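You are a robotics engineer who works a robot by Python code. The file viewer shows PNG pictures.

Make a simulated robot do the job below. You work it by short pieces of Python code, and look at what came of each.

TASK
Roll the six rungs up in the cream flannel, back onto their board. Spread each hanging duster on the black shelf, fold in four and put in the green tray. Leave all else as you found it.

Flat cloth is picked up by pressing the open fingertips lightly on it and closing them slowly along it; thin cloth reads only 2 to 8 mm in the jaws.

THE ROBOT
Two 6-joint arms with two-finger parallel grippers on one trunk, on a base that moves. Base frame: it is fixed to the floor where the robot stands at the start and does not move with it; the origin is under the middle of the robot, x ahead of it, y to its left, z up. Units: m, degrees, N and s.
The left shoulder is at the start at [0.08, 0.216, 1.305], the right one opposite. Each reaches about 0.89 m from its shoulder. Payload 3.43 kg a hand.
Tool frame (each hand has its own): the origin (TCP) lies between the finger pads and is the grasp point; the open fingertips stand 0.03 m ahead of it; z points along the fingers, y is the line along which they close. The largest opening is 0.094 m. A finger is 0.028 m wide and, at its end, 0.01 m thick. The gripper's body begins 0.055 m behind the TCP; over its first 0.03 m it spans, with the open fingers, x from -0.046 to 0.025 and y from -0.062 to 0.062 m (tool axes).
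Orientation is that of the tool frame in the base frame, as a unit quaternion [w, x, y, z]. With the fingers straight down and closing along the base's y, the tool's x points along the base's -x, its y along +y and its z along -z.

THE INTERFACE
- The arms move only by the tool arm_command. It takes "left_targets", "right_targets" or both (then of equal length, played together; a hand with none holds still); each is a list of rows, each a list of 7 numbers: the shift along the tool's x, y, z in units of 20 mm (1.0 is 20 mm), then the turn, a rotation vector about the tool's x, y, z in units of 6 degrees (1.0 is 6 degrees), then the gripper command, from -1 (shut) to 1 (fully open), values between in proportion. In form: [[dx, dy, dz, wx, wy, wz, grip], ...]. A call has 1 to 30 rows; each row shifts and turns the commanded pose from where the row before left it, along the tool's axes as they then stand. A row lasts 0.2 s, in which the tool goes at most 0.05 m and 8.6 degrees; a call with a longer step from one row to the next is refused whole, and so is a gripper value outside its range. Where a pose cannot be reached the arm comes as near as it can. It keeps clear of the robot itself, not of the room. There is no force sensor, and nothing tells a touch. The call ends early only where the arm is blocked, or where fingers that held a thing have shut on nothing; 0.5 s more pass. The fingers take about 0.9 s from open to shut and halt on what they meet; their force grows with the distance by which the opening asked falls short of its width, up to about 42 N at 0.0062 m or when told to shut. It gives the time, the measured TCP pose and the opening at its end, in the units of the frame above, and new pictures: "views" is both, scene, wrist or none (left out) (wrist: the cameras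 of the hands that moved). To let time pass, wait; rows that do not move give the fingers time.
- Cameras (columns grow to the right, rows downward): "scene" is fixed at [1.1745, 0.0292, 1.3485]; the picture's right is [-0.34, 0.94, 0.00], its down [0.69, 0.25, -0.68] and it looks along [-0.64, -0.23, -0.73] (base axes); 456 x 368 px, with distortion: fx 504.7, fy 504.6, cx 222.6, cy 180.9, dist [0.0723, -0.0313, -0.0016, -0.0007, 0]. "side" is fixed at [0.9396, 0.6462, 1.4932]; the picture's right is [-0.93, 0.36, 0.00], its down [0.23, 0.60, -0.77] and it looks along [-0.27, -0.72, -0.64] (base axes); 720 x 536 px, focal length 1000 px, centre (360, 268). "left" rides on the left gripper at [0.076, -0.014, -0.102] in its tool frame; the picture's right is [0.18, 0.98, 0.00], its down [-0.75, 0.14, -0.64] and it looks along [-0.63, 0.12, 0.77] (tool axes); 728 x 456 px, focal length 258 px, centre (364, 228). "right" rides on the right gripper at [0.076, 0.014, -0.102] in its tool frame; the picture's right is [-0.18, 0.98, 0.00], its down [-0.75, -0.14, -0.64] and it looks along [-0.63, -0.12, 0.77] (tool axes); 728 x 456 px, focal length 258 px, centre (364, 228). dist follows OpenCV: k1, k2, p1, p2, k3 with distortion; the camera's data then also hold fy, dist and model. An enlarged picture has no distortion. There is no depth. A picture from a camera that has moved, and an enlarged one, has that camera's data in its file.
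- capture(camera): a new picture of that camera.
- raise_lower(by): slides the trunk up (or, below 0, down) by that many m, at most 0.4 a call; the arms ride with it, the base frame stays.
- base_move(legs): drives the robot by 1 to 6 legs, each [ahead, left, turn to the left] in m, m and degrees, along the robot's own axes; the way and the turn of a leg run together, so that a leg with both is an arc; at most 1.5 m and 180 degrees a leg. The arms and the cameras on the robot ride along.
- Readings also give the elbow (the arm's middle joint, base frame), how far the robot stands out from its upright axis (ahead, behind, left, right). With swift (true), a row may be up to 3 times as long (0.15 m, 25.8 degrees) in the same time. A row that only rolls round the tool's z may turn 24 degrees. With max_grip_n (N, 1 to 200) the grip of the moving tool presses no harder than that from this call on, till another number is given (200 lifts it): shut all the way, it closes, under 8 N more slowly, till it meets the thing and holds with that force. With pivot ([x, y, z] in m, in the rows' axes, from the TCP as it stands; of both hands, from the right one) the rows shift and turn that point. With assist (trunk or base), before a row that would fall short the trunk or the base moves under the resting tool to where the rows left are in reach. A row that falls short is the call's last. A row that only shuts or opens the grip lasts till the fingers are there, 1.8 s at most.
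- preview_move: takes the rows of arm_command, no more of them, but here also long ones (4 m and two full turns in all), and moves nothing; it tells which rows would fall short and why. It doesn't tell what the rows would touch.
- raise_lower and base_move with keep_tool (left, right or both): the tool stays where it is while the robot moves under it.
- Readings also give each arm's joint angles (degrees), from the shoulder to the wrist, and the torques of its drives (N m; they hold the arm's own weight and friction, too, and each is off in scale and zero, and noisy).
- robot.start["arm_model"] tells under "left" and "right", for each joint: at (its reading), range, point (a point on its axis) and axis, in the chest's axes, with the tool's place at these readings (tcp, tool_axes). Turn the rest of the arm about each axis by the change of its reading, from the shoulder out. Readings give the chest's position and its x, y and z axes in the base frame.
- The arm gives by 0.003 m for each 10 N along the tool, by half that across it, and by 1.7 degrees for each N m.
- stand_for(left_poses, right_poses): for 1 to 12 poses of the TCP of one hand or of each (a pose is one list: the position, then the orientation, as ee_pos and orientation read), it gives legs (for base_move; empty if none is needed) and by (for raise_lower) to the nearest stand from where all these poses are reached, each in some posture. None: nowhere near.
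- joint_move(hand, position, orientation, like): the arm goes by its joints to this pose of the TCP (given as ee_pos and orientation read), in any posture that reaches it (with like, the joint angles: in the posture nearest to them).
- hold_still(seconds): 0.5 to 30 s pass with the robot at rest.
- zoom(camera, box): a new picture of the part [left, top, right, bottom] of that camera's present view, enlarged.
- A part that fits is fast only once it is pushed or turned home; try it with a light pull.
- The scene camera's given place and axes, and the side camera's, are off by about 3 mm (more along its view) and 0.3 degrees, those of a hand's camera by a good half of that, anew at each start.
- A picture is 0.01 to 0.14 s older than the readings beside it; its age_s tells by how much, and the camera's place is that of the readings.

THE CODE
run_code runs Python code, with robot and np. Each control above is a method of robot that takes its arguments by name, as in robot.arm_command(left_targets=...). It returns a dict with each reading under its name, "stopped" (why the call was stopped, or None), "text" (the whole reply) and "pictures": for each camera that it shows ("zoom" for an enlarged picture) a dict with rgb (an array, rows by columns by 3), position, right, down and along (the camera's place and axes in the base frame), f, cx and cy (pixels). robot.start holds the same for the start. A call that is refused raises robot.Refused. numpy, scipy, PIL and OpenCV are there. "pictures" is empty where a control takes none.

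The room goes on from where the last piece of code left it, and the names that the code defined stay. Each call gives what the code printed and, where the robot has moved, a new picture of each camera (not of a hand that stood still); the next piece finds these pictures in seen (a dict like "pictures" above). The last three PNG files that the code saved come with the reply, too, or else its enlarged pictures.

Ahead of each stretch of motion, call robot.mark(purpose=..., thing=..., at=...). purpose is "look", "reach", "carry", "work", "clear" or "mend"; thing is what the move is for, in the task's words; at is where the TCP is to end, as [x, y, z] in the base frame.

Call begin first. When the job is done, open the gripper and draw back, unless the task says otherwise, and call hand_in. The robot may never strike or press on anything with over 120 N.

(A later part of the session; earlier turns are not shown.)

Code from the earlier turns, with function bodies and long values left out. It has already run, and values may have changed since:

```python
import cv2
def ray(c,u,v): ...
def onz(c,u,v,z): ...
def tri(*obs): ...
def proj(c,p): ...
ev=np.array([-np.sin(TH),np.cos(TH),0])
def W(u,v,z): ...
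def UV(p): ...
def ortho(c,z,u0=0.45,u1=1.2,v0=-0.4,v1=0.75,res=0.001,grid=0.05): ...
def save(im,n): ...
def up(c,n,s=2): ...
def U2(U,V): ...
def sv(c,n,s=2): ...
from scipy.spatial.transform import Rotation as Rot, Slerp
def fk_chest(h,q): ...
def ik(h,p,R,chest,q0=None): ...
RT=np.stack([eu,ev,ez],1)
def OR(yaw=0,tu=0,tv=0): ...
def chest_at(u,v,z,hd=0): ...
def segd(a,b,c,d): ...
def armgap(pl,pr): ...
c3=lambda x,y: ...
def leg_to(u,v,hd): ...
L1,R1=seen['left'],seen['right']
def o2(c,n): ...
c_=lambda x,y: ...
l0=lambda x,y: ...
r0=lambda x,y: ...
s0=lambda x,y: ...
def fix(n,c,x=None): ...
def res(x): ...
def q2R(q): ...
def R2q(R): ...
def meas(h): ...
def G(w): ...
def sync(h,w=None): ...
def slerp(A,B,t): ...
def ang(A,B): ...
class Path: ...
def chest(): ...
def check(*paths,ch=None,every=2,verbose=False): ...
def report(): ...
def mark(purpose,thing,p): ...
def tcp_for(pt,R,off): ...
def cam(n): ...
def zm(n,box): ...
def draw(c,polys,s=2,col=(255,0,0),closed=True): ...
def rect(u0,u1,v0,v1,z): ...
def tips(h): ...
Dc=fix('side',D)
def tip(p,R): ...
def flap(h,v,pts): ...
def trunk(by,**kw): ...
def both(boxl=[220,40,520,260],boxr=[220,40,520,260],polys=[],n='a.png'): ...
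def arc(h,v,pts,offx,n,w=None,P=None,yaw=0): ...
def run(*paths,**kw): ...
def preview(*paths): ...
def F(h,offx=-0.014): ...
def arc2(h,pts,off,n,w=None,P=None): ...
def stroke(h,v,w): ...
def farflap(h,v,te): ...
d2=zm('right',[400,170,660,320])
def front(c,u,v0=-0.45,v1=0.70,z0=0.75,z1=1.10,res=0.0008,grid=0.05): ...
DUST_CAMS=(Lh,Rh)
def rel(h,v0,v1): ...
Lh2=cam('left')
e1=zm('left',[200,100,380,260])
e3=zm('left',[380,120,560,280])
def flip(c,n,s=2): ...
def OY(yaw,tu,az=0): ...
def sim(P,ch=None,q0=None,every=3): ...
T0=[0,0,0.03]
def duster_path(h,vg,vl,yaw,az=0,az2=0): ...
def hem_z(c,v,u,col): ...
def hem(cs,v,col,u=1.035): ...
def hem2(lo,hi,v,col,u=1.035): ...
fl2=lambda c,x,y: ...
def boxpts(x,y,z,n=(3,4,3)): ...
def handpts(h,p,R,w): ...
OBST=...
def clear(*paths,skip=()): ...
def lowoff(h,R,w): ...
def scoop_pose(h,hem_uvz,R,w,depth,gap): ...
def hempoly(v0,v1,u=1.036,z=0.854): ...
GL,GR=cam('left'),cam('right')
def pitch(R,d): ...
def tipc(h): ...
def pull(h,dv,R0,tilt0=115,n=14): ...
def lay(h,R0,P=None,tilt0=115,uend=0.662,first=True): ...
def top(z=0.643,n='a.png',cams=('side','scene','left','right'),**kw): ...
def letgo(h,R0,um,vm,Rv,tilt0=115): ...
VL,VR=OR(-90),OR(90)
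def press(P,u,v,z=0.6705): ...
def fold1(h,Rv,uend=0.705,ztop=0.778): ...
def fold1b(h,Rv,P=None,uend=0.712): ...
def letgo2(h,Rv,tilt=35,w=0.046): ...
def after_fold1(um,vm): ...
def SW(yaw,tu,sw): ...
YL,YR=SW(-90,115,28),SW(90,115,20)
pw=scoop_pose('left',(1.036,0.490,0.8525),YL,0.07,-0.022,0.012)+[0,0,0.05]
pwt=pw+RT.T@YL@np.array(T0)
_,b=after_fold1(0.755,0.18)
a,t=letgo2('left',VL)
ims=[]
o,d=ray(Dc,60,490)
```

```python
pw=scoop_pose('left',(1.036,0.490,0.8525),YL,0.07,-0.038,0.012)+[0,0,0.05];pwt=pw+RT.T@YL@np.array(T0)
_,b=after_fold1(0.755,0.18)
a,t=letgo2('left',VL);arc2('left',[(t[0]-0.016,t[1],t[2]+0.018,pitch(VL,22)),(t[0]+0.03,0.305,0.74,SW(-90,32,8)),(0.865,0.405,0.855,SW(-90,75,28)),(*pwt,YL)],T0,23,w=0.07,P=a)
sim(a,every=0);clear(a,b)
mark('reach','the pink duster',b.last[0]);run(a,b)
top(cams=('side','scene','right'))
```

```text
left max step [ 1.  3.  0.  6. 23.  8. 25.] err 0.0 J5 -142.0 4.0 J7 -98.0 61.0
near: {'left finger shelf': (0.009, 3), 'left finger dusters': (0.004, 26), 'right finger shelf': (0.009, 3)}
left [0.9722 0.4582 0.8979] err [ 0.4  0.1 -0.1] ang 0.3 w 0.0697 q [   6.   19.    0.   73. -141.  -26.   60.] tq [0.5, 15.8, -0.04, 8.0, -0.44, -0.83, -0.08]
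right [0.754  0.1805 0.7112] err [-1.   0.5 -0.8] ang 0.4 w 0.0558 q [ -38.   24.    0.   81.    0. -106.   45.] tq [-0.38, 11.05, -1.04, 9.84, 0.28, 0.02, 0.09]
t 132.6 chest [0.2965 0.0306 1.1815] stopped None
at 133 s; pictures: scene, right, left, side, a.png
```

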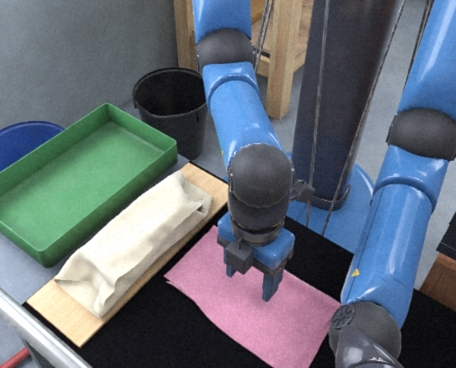

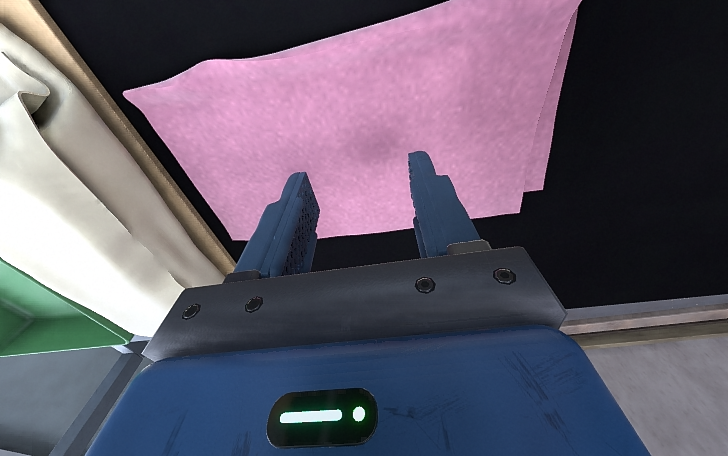

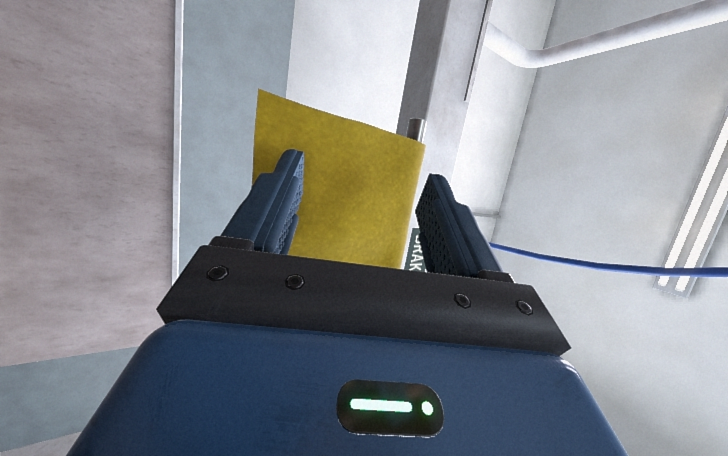

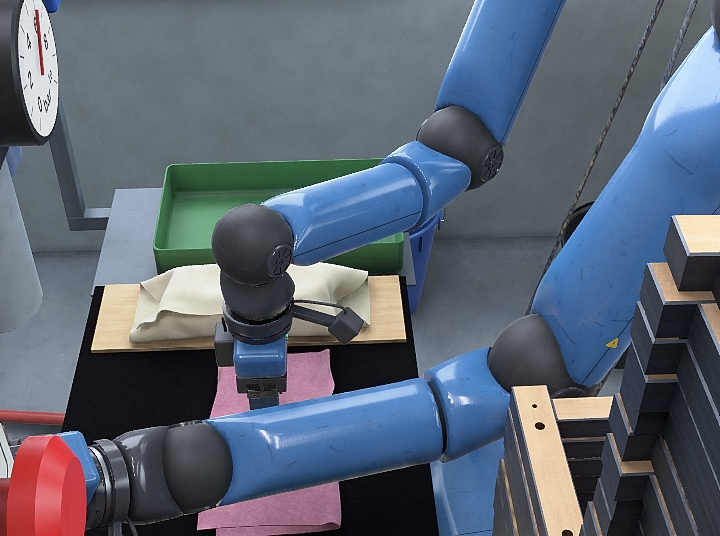

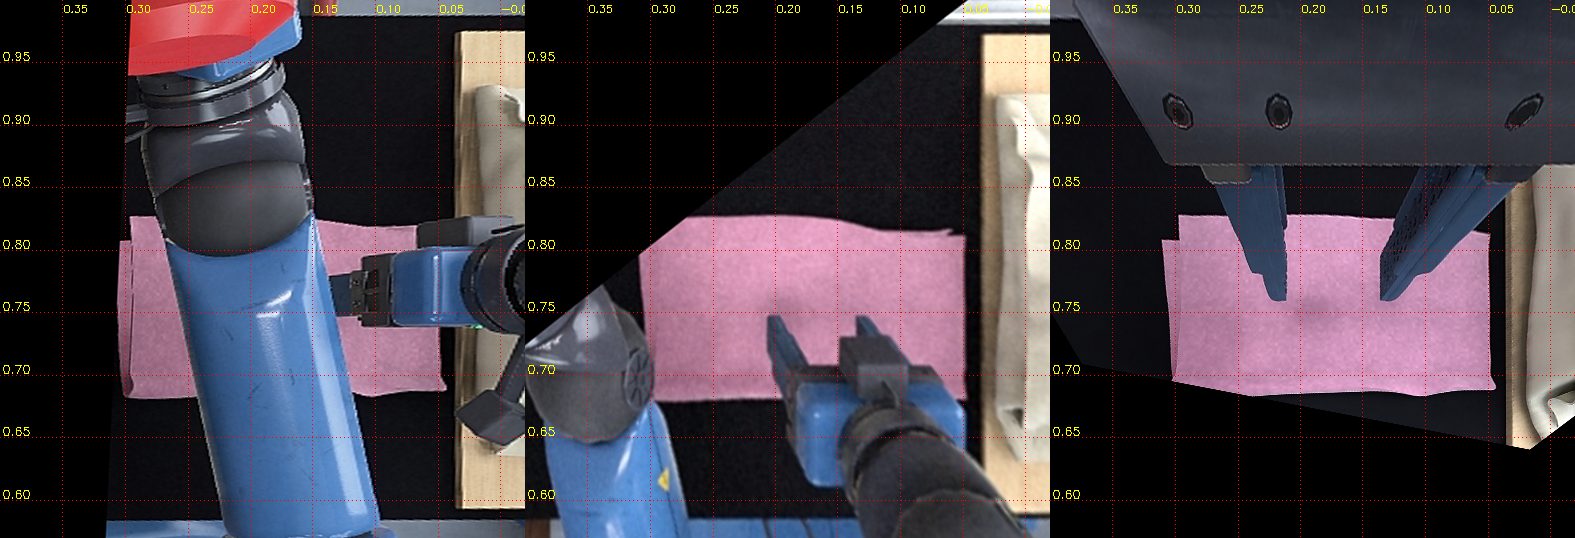

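```python
import inspect
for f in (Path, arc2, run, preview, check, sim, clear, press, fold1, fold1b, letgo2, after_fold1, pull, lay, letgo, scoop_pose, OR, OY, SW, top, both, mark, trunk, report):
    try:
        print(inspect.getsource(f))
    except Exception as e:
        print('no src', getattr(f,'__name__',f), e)
both()
```

```text
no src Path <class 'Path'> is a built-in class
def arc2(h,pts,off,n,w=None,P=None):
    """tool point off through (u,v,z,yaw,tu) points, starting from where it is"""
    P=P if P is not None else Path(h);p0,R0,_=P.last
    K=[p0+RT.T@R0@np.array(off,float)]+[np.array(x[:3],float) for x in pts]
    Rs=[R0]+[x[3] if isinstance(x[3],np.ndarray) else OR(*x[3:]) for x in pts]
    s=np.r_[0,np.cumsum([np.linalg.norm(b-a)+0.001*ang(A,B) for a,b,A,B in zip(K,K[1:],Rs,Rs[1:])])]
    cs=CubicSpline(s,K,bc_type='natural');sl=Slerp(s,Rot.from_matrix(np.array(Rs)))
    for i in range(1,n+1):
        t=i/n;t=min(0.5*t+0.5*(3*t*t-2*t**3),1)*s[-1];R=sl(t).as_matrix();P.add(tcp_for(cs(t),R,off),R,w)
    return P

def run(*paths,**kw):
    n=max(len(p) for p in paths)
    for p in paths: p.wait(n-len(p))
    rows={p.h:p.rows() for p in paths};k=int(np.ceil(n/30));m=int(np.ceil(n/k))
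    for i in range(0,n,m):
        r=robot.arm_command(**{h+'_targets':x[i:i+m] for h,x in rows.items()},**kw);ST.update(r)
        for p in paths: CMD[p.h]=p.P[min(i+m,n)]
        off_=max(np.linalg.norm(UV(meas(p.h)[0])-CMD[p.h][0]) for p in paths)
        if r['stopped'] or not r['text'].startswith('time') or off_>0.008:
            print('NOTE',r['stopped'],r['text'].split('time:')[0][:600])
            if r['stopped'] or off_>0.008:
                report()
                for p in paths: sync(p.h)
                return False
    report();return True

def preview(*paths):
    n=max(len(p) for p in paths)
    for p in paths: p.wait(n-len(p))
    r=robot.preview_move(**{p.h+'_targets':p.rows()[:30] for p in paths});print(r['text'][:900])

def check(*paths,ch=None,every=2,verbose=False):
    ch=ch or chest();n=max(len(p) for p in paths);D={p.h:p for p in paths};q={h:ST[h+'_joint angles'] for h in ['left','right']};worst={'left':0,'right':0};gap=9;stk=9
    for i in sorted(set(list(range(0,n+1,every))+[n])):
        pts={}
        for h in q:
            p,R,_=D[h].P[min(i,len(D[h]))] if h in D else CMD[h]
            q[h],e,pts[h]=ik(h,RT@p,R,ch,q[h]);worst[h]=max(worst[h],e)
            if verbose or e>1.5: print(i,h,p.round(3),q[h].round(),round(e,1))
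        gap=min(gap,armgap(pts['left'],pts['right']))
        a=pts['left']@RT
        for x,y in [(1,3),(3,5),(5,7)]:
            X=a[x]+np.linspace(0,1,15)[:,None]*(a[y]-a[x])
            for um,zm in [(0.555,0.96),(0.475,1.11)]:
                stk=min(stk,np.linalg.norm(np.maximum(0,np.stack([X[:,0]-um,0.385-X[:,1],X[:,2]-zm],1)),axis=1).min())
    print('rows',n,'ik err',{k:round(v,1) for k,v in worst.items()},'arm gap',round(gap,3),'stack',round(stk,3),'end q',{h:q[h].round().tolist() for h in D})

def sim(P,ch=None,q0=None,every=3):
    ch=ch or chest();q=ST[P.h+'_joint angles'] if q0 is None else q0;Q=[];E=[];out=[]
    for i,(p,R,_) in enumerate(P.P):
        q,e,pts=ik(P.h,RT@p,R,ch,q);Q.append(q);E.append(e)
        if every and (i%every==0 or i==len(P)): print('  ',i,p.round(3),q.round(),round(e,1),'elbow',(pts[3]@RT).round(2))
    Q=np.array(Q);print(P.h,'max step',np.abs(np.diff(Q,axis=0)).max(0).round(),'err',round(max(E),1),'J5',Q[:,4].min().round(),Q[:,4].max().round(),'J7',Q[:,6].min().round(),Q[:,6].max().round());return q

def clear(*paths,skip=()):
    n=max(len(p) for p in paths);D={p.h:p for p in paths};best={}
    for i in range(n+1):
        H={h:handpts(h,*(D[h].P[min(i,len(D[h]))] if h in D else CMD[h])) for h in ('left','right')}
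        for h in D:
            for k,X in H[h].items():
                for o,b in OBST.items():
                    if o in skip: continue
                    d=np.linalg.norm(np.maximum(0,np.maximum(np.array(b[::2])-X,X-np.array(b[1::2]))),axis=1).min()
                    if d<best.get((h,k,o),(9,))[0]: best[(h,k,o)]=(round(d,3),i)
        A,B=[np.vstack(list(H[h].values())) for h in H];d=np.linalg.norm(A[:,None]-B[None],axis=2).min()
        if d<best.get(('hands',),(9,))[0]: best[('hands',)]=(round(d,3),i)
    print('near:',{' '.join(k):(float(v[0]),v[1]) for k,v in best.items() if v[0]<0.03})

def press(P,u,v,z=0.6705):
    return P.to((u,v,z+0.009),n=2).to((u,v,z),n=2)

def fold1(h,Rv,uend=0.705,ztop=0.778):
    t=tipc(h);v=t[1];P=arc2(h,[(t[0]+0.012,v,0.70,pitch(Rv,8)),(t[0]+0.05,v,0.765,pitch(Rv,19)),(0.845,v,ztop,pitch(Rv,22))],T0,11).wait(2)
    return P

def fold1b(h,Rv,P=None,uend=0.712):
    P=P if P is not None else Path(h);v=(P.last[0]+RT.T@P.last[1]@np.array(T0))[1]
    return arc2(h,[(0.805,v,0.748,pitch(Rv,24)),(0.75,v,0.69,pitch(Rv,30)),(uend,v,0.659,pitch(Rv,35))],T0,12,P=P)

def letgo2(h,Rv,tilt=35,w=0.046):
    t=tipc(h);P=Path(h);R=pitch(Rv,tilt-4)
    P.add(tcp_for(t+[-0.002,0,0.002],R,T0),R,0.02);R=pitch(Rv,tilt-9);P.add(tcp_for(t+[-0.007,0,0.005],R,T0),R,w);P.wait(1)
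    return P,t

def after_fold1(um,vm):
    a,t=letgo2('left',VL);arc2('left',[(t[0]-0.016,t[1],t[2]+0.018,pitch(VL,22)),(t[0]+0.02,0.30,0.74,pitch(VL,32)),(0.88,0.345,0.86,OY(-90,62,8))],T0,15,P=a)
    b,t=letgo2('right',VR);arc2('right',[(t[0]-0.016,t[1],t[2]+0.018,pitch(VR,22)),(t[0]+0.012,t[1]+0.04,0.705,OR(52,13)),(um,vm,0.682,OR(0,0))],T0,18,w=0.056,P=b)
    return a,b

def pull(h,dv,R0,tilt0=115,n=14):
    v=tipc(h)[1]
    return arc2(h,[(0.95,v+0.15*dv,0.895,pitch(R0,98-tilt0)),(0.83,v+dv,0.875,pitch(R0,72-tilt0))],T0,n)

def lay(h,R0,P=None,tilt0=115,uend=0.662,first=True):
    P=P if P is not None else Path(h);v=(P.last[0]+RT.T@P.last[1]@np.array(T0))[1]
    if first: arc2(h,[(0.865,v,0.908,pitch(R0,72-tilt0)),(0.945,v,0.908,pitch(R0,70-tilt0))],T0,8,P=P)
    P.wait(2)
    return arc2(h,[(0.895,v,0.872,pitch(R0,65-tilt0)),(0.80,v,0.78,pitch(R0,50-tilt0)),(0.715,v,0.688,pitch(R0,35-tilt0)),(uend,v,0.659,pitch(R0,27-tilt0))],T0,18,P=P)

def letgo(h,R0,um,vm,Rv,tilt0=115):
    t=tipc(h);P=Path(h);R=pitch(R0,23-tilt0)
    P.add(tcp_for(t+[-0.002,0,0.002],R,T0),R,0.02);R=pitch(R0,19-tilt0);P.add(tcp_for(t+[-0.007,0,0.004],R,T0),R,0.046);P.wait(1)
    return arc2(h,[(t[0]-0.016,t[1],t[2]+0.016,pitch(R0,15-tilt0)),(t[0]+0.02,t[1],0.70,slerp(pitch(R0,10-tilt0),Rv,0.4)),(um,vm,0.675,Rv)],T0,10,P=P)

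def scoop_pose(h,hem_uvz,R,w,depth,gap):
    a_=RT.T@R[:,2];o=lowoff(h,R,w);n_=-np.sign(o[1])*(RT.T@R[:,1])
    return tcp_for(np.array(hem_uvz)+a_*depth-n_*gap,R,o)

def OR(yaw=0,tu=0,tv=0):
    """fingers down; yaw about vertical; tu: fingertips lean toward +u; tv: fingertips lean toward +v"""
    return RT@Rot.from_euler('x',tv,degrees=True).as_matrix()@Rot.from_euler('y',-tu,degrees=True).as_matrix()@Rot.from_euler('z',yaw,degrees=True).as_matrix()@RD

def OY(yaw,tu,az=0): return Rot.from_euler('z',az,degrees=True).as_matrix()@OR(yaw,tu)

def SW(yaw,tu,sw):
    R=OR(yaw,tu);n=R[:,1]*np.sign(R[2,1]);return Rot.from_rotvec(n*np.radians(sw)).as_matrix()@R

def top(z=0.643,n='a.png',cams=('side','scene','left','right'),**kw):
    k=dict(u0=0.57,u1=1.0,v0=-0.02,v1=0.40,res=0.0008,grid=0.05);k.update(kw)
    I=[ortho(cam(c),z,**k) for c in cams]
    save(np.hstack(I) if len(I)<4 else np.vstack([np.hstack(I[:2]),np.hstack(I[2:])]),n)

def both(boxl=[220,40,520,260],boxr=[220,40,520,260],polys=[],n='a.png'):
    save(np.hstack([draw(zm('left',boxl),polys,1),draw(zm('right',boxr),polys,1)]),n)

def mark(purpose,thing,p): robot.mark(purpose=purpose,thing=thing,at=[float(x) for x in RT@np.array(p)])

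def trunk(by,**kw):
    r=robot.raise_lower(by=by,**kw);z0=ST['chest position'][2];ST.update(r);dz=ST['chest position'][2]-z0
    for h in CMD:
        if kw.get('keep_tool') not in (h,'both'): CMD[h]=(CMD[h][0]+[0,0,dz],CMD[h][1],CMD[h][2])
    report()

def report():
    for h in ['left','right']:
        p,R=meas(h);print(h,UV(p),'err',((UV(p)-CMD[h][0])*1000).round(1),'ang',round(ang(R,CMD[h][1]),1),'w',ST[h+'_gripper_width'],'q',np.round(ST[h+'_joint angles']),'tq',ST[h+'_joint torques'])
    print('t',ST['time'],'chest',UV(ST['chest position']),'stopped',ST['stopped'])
at 133 s; pictures: a.png
```

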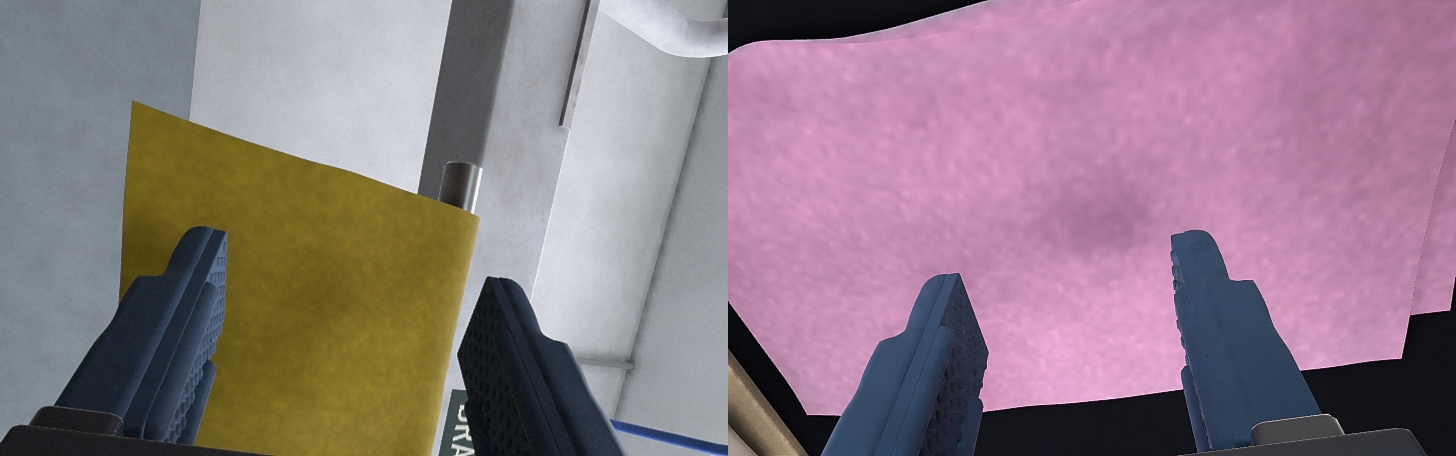

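```python
sv(cam('side'),'s1.png',1.5); sv(cam('scene'),'s2.png',2)
top(0.645,'a.png',cams=('side','scene','right'),u0=0.6,u1=0.95,v0=0.0,v1=0.36)
report(); print(OBST)
```

```text
left [0.9722 0.4582 0.8979] err [ 0.4  0.1 -0.1] ang 0.3 w 0.0697 q [   6.   19.    0.   73. -141.  -26.   60.] tq [0.5, 15.8, -0.04, 8.0, -0.44, -0.83, -0.08]
right [0.754  0.1805 0.7112] err [-1.   0.5 -0.8] ang 0.4 w 0.0558 q [ -38.   24.    0.   81.    0. -106.   45.] tq [-0.38, 11.05, -1.04, 9.84, 0.28, 0.02, 0.09]
t 132.6 chest [0.2965 0.0306 1.1815] stopped None
{'shelf': (0.584, 0.988, -0.09, 0.65, 0.5, 0.641), 'roll': (0.63, 0.94, -0.078, 0.028, 0.6, 0.704), 'tray': (0.585, 0.92, -0.315, -0.115, 0.6, 0.68), 'stack': (0.2, 0.55, 0.375, 1, 0.6, 0.96), 'stack2': (0.2, 0.47, 0.375, 1, 0.6, 1.11), 'rail': (1.035, 1.058, -0.28, 0.53, 0.965, 0.988), 'post': (1.03, 1.07, -0.29, -0.255, 0.6, 1.0), 'dusters': (1.025, 1.065, -0.245, 0.52, 0.85, 0.98)}
at 133 s; pictures: s1.png, s2.png, a.png
```

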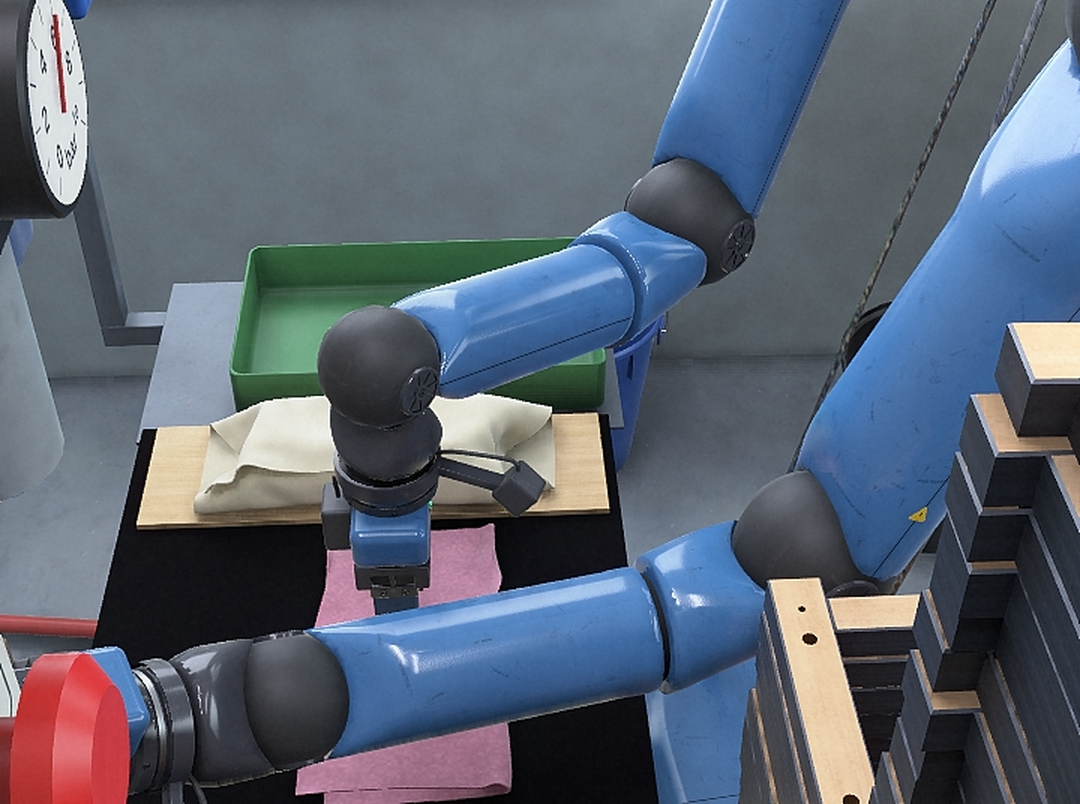

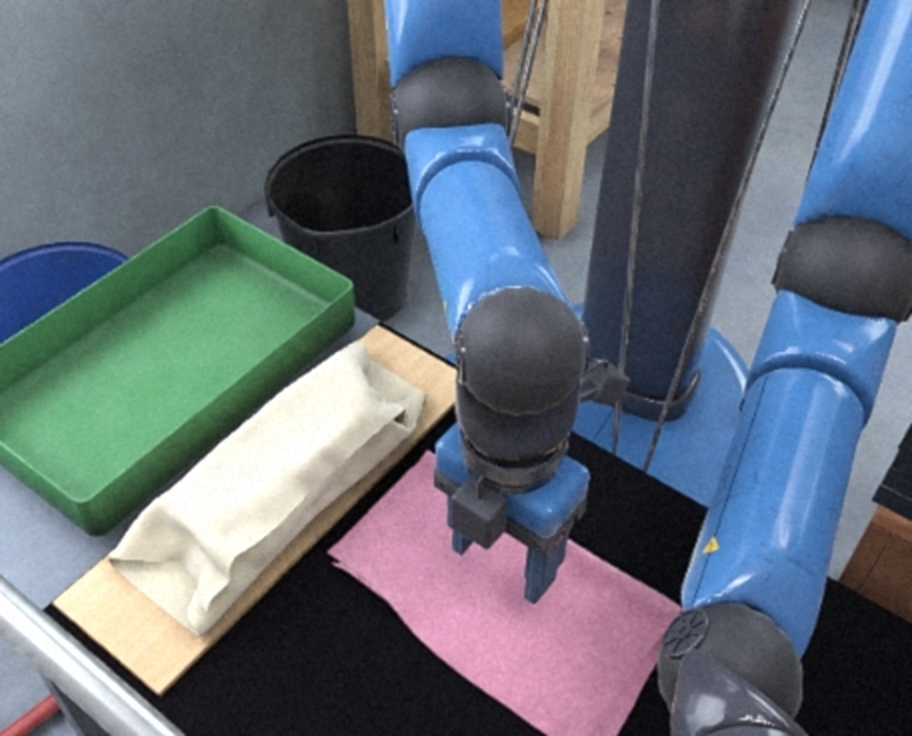

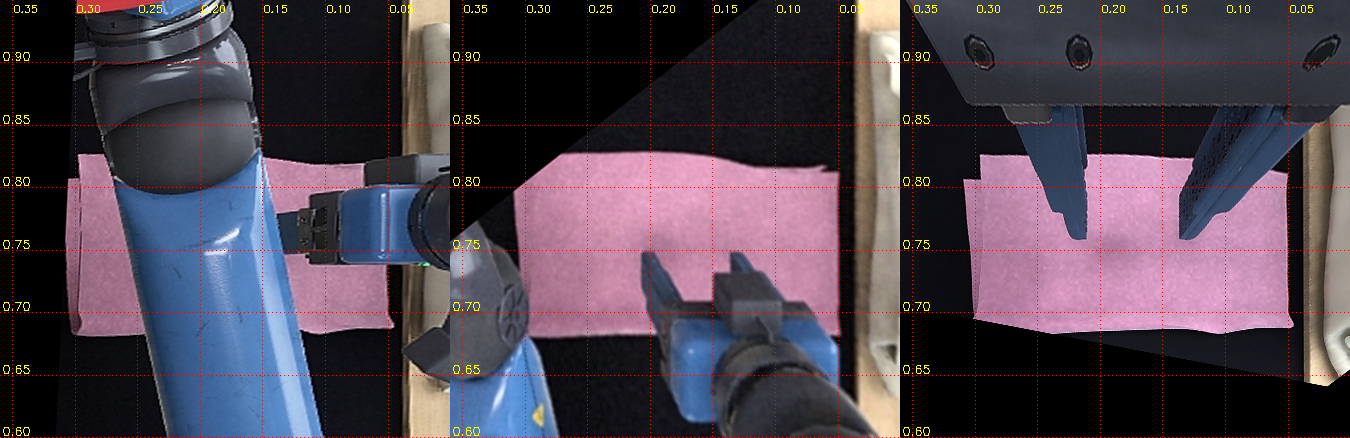

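```python
mark('reach','pink duster, middle of the strip',(0.754,0.178,0.671))
b=Path('right').to((0.754,0.178,0.681),n=3).to((0.754,0.178,0.671),n=2).to(w=0,n=8,ease=False).wait(2)
run(b)
save(np.hstack([draw(cam('right'),[],1),draw(zm('scene',[150,200,360,368]),[],1)[:456] if False else cv2.resize(zm('scene',[150,200,360,368])['rgb'],(570,456))]),'a.png')
```

```text
left [0.9719 0.4583 0.8986] err [0.  0.2 0.6] ang 0.3 w 0.0697 q [   6.   19.    0.   73. -141.  -26.   60.] tq [-0.15, 15.33, 0.33, 8.39, -0.44, -0.95, -0.1]
right [0.753  0.1782 0.6723] err [-1.   0.2  1.3] ang 0.2 w 0.0094 q [-38.  23.   0.  76.   0. -99.  45.] tq [-0.66, 9.67, -1.12, 7.41, 0.24, 0.27, 0.09]
t 137.6 chest [0.2957 0.0304 1.1816] stopped None
at 138 s; pictures: scene, right, side, a.png
```

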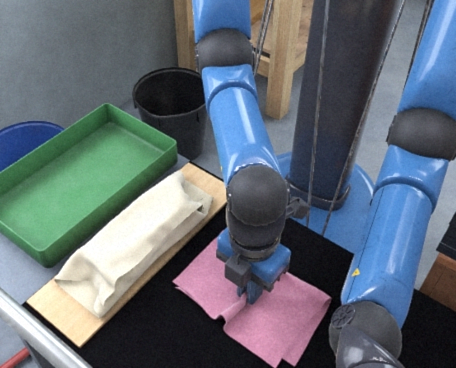

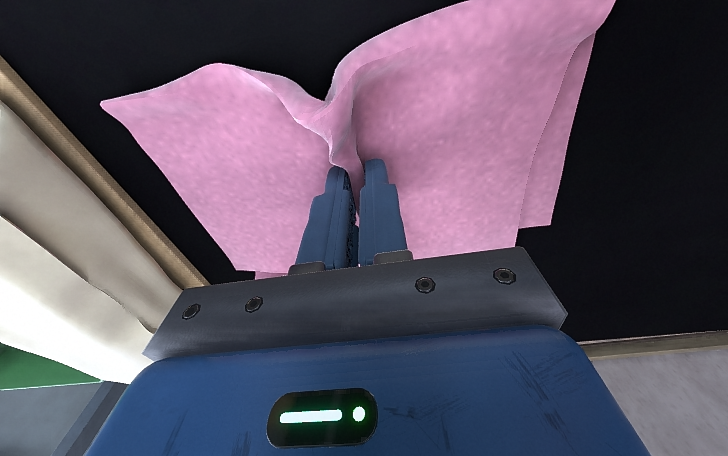

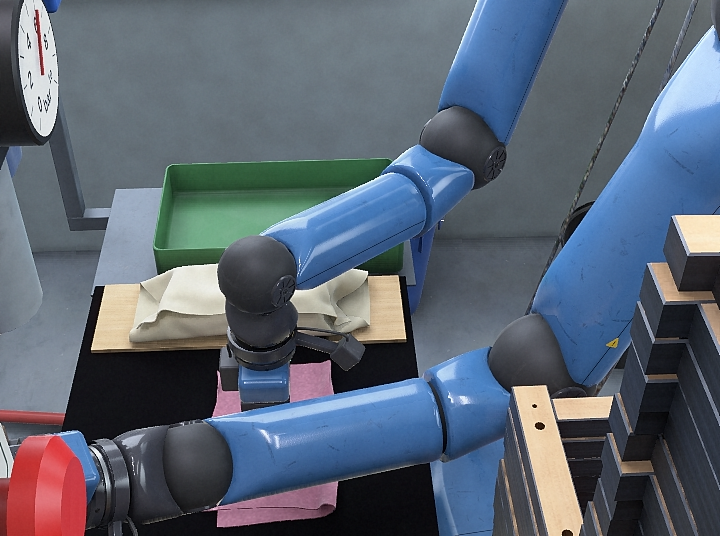

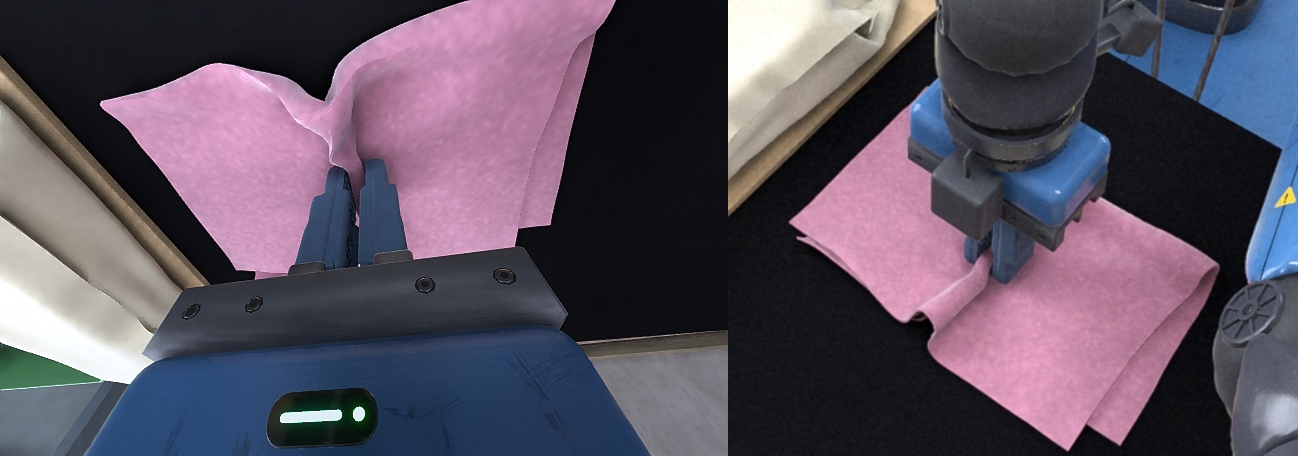

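```python
top(0.645,'a.png',cams=('side','scene','right'),u0=0.6,u1=0.95,v0=0.0,v1=0.36)
save(np.hstack([draw(zm('right',[230,20,470,220]),[],1),cv2.resize(zm('scene',[190,270,280,345])['rgb'],(570,456))]) if zm('right',[230,20,470,220])['rgb'].shape[0]==456 else zm('scene',[190,270,280,345])['rgb'],'b.png')
```

```text
at 138 s; pictures: a.png, b.png
```

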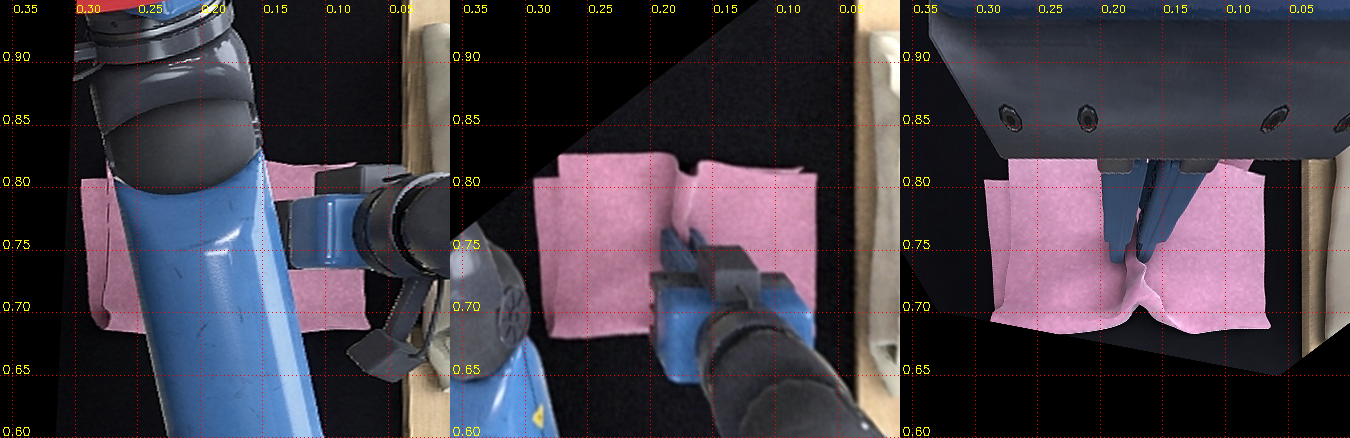

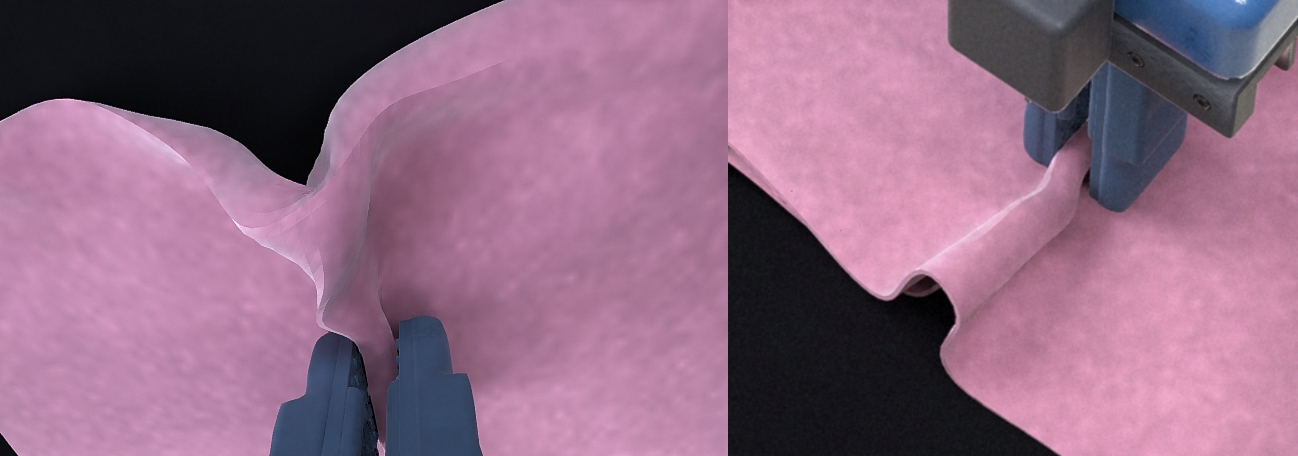

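```python
print(robot.preview_move(right_targets=[[0,0,0,0,0,0,-1]])['text'][:300])
def fold2(h='right',uend=0.865,ztop=0.778,n=19):
    t=tipc(h);v=t[1];u=t[0]
    return arc2(h,[(u+0.004,v,0.70,OR(4,7)),(u+0.025,v,0.76,OR(24,15)),(uend,v,ztop,OR(90,22))],T0,n).wait(2)
b=fold2();sim(b);check(b);clear(b);print(np.abs(np.array(b.rows()))[:,3:6].max(),max(np.linalg.norm(r[3:6])*6 for r in b.rows()));preview(b)
```

```text
every row is in reach
   0 [0.754 0.178 0.671] [-38.  23.   0.  75.   0. -99.  45.] 0.0 elbow [ 0.53 -0.05  0.86]
   3 [0.753 0.178 0.702] [ -39.   22.    0.   82.   -3. -102.   43.] 0.0 elbow [ 0.52 -0.05  0.86]
   6 [0.756 0.178 0.744] [ -40.   22.    0.   90.   -7. -107.   37.] 0.0 elbow [ 0.52 -0.05  0.86]
   9 [0.768 0.178 0.784] [ -41.   23.    0.   95.  -11. -109.   22.] 0.0 elbow [ 0.52 -0.04  0.86]
   12 [0.793 0.178 0.805] [ -40.   26.    0.   94.  -14. -108.   -4.] 0.0 elbow [ 0.53 -0.03  0.87]
   15 [0.823 0.178 0.809] [ -38.   28.    0.   91.  -15. -105.  -29.] 0.0 elbow [ 0.55 -0.03  0.88]
   18 [0.848 0.178 0.807] [ -36.   30.    0.   87.  -15. -101.  -47.] 0.0 elbow [ 0.56 -0.03  0.89]
   21 [0.854 0.178 0.806] [ -36.   30.    0.   87.  -15. -100.  -52.] 0.0 elbow [ 0.56 -0.03  0.89]
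right max step [1. 1. 0. 3. 2. 1. 9.] err 0.0 J5 -15.0 0.0 J7 -52.0 45.0
rows 21 ik err {'left': np.float64(0.0), 'right': np.float64(0.0)} arm gap 0.164 stack 0.081 end q {'right': [-36.0, 30.0, 0.0, 87.0, -15.0, -100.0, -52.0]}
near: {'right finger shelf': (0.0, 0)}
1.4262267410731269 8.61115046036423
every row is in reach
at 138 s; pictures: scene, side
```

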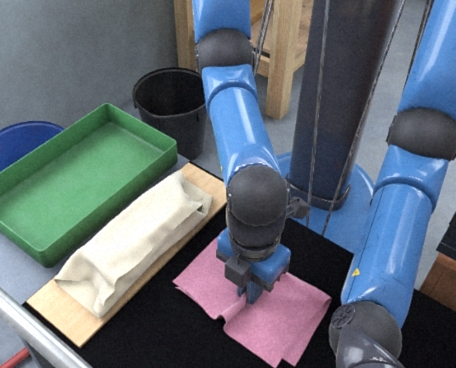

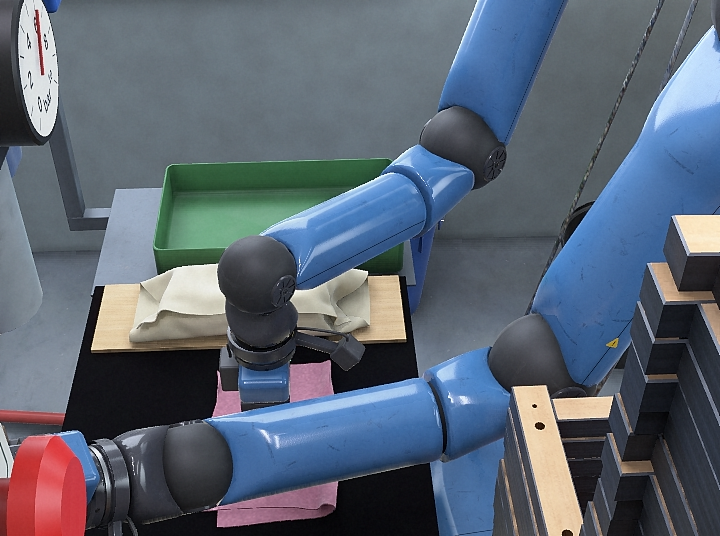

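```python
def fold2(h='right',uend=0.865,vend=0.15,ztop=0.778,n=20):
    t=tipc(h);v=t[1];u=t[0]
    return arc2(h,[(u+0.004,v,0.70,OR(4,7)),(u+0.025,v+0.2*(vend-v),0.76,OR(24,15)),(uend,vend,ztop,OR(90,22))],T0,n).wait(2)
b=fold2();print(max(np.linalg.norm(r[3:6])*6 for r in b.rows()))
mark('work','pink duster, second fold',b.last[0]);run(b)
def duo(bs,bd,n='a.png'):
    A=zm('scene',bs)['rgb'];B=zm('side',bd)['rgb'];H=520
    save(np.hstack([cv2.resize(x,(int(x.shape[1]*H/x.shape[0]),H),interpolation=cv2.INTER_CUBIC) for x in (A,B)]),n)
duo([130,200,330,368],[120,260,380,500])
```

```text
8.15680149712838
left [0.9725 0.4585 0.898 ] err [0.6 0.4 0. ] ang 0.4 w 0.0697 q [   6.   19.    0.   73. -141.  -26.   60.] tq [0.36, 15.59, -0.04, 8.39, -0.4, -0.91, -0.09]
right [0.8535 0.1506 0.8048] err [-0.3  0.6 -1. ] ang 0.3 w 0.0024 q [ -34.   27.    0.   91.  -15. -101.  -54.] tq [-0.49, 12.27, -1.13, 9.29, -0.02, 0.41, 0.08]
t 142.5 chest [0.2965 0.0306 1.1815] stopped None
at 143 s; pictures: scene, right, side, a.png
```

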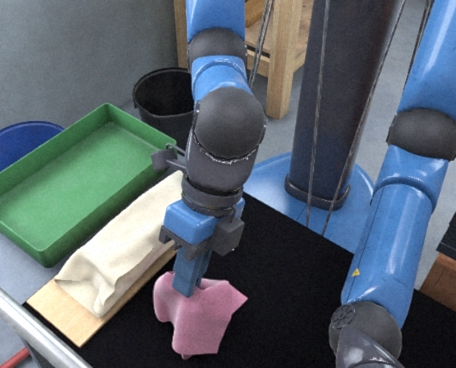

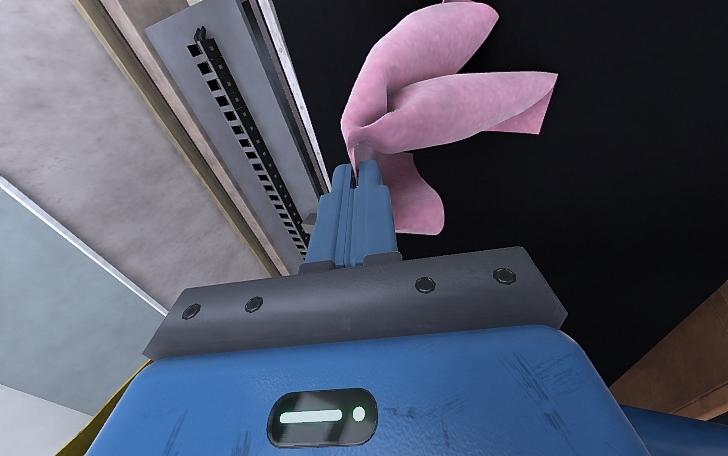

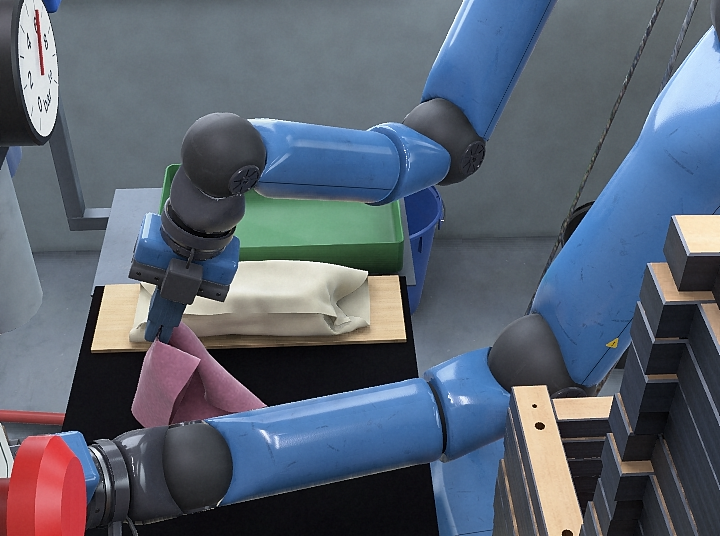

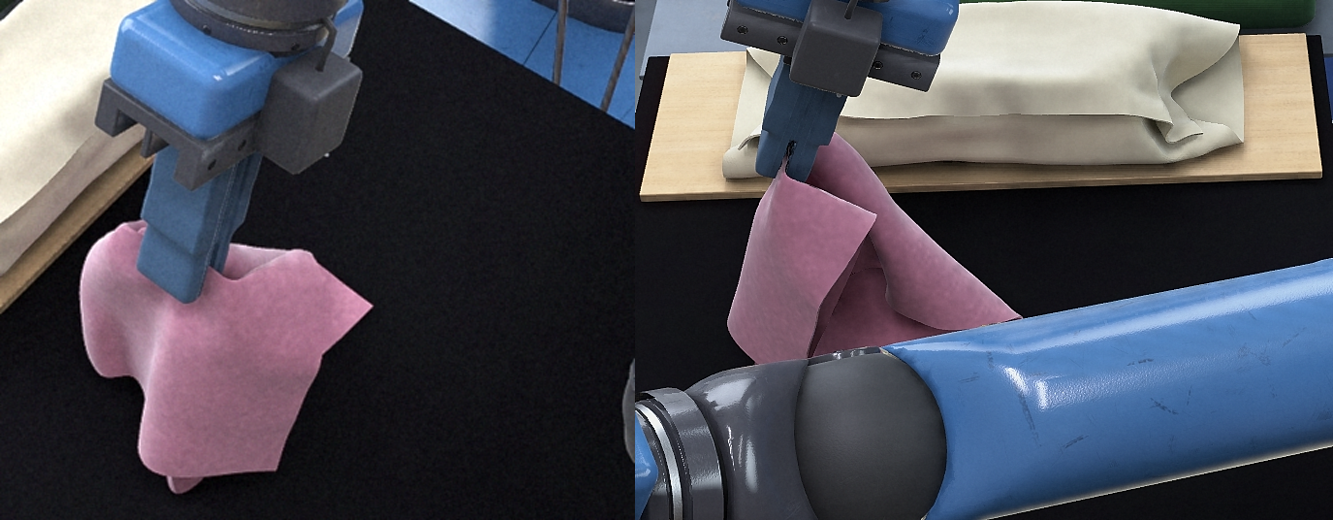

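```python
save(zm('right',[320,0,600,250])['rgb'],'b.png')
save(zm('scene',[140,255,260,368])['rgb'],'c.png')
top(0.643,'a.png',cams=('side','scene','right'),u0=0.62,u1=0.98,v0=-0.02,v1=0.34)
```

```text
at 143 s; pictures: b.png, c.png, a.png
```

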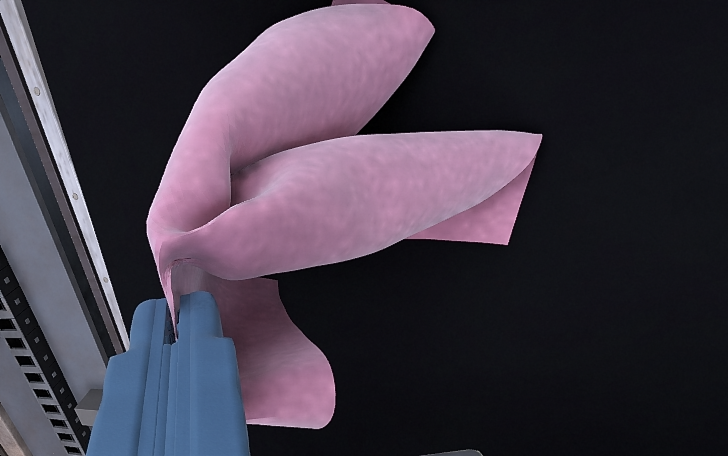

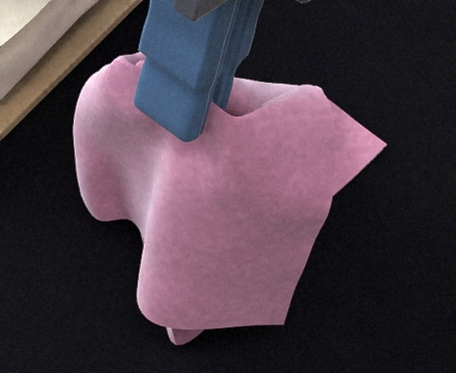

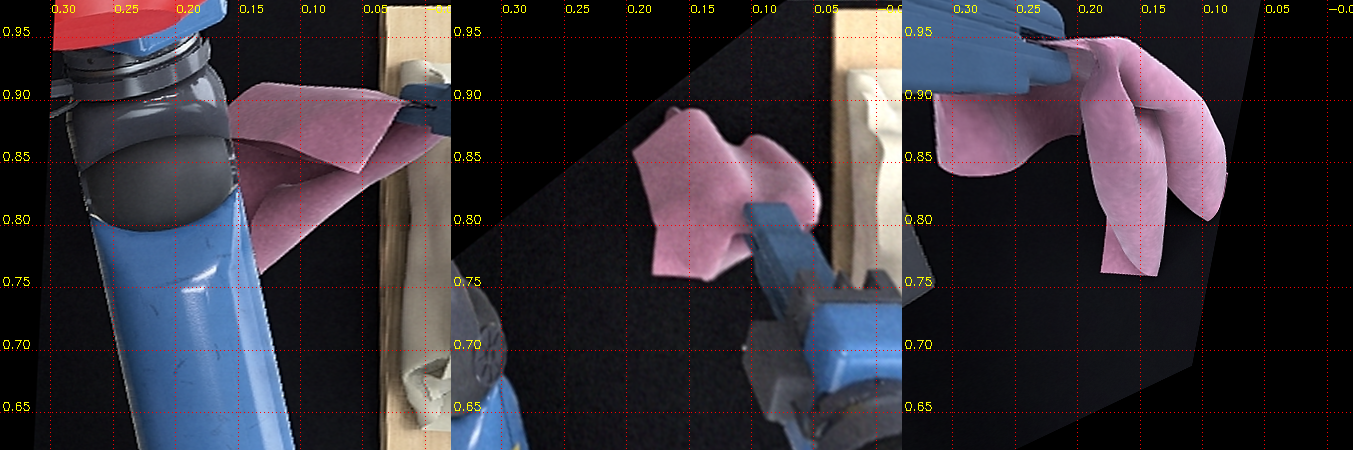

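```python
b=arc2('right',[(0.885,0.16,0.84,OR(62,32)),(0.905,0.178,0.872,OR(0,40))],T0,17).wait(3)
print(max(np.linalg.norm(r[3:6])*6 for r in b.rows()));sim(b);check(b);clear(b);preview(b)
```

```text
8.72488243893174
   0 [0.854 0.15  0.806] [ -34.   27.    0.   91.  -14. -101.  -54.] 0.0 elbow [ 0.55 -0.04  0.88]
   3 [0.858 0.152 0.824] [ -34.   28.    0.   94.  -16. -101.  -47.] 0.0 elbow [ 0.55 -0.04  0.88]
   6 [0.864 0.156 0.849] [ -35.   28.    0.   96.  -19. -101.  -37.] 0.0 elbow [ 0.55 -0.04  0.88]
   9 [0.871 0.161 0.871] [ -36.   30.    0.   97.  -22. -100.  -21.] 0.0 elbow [ 0.56 -0.03  0.88]
   12 [0.878 0.168 0.884] [-36.  30.   0.  97. -23. -98.   4.] 0.0 elbow [ 0.56 -0.03  0.89]
   15 [0.883 0.175 0.892] [-37.  31.   0.  96. -26. -96.  25.] 0.0 elbow [ 0.56 -0.02  0.89]
   18 [0.886 0.178 0.895] [-38.  31.   0.  95. -27. -95.  35.] 0.0 elbow [ 0.56 -0.02  0.89]
   20 [0.886 0.178 0.895] [-38.  31.   0.  95. -27. -95.  35.] 0.0 elbow [ 0.56 -0.02  0.89]
right max step [0. 0. 0. 1. 1. 1. 9.] err 0.0 J5 -27.0 -14.0 J7 -54.0 35.0
rows 20 ik err {'left': np.float64(0.0), 'right': np.float64(0.0)} arm gap 0.213 stack 0.081 end q {'right': [-38.0, 31.0, 0.0, 95.0, -27.0, -95.0, 35.0]}
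near: {}
every row is in reach
at 143 s; pictures: scene, side
```

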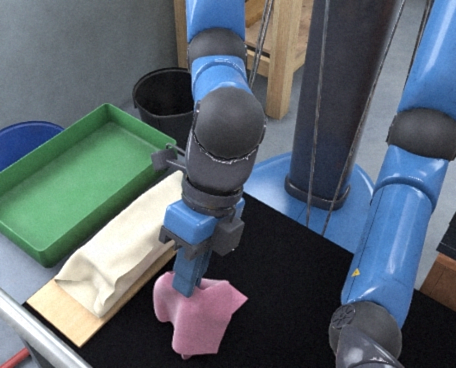

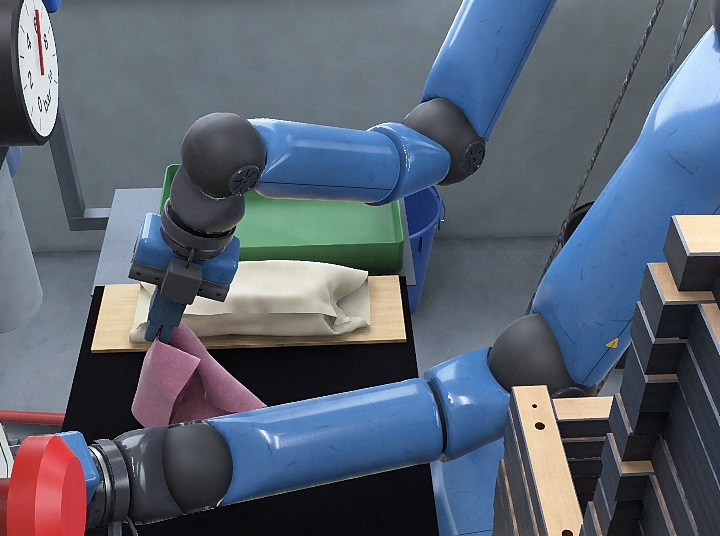

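```python
b=arc2('right',[(0.88,0.16,0.84,OR(60,28)),(0.895,0.178,0.872,OR(0,31))],T0,18).wait(3)
print(max(np.linalg.norm(r[3:6])*6 for r in b.rows()));sim(b,every=0)
mark('mend','pink duster, lift it free to lay it out again',b.last[0]);run(b)
duo([100,220,300,368],[100,240,340,470])
```

```text
8.131053039334734
right max step [0. 1. 0. 1. 1. 0. 8.] err 0.0 J5 -21.0 -14.0 J7 -54.0 34.0
left [0.9725 0.4585 0.898 ] err [0.6 0.4 0. ] ang 0.4 w 0.0697 q [   6.   19.    0.   73. -141.  -26.   60.] tq [-0.06, 15.64, 0.17, 8.43, -0.38, -0.94, -0.14]
right [0.8791 0.1785 0.8966] err [-0.4  0.5 -1.1] ang 0.5 w 0.0024 q [ -36.   35.    0.   93.  -21. -104.   34.] tq [-0.24, 13.6, -1.06, 8.83, -0.04, 0.64, 0.09]
t 147.2 chest [0.2965 0.0306 1.1815] stopped None
at 148 s; pictures: scene, right, side, a.png
```

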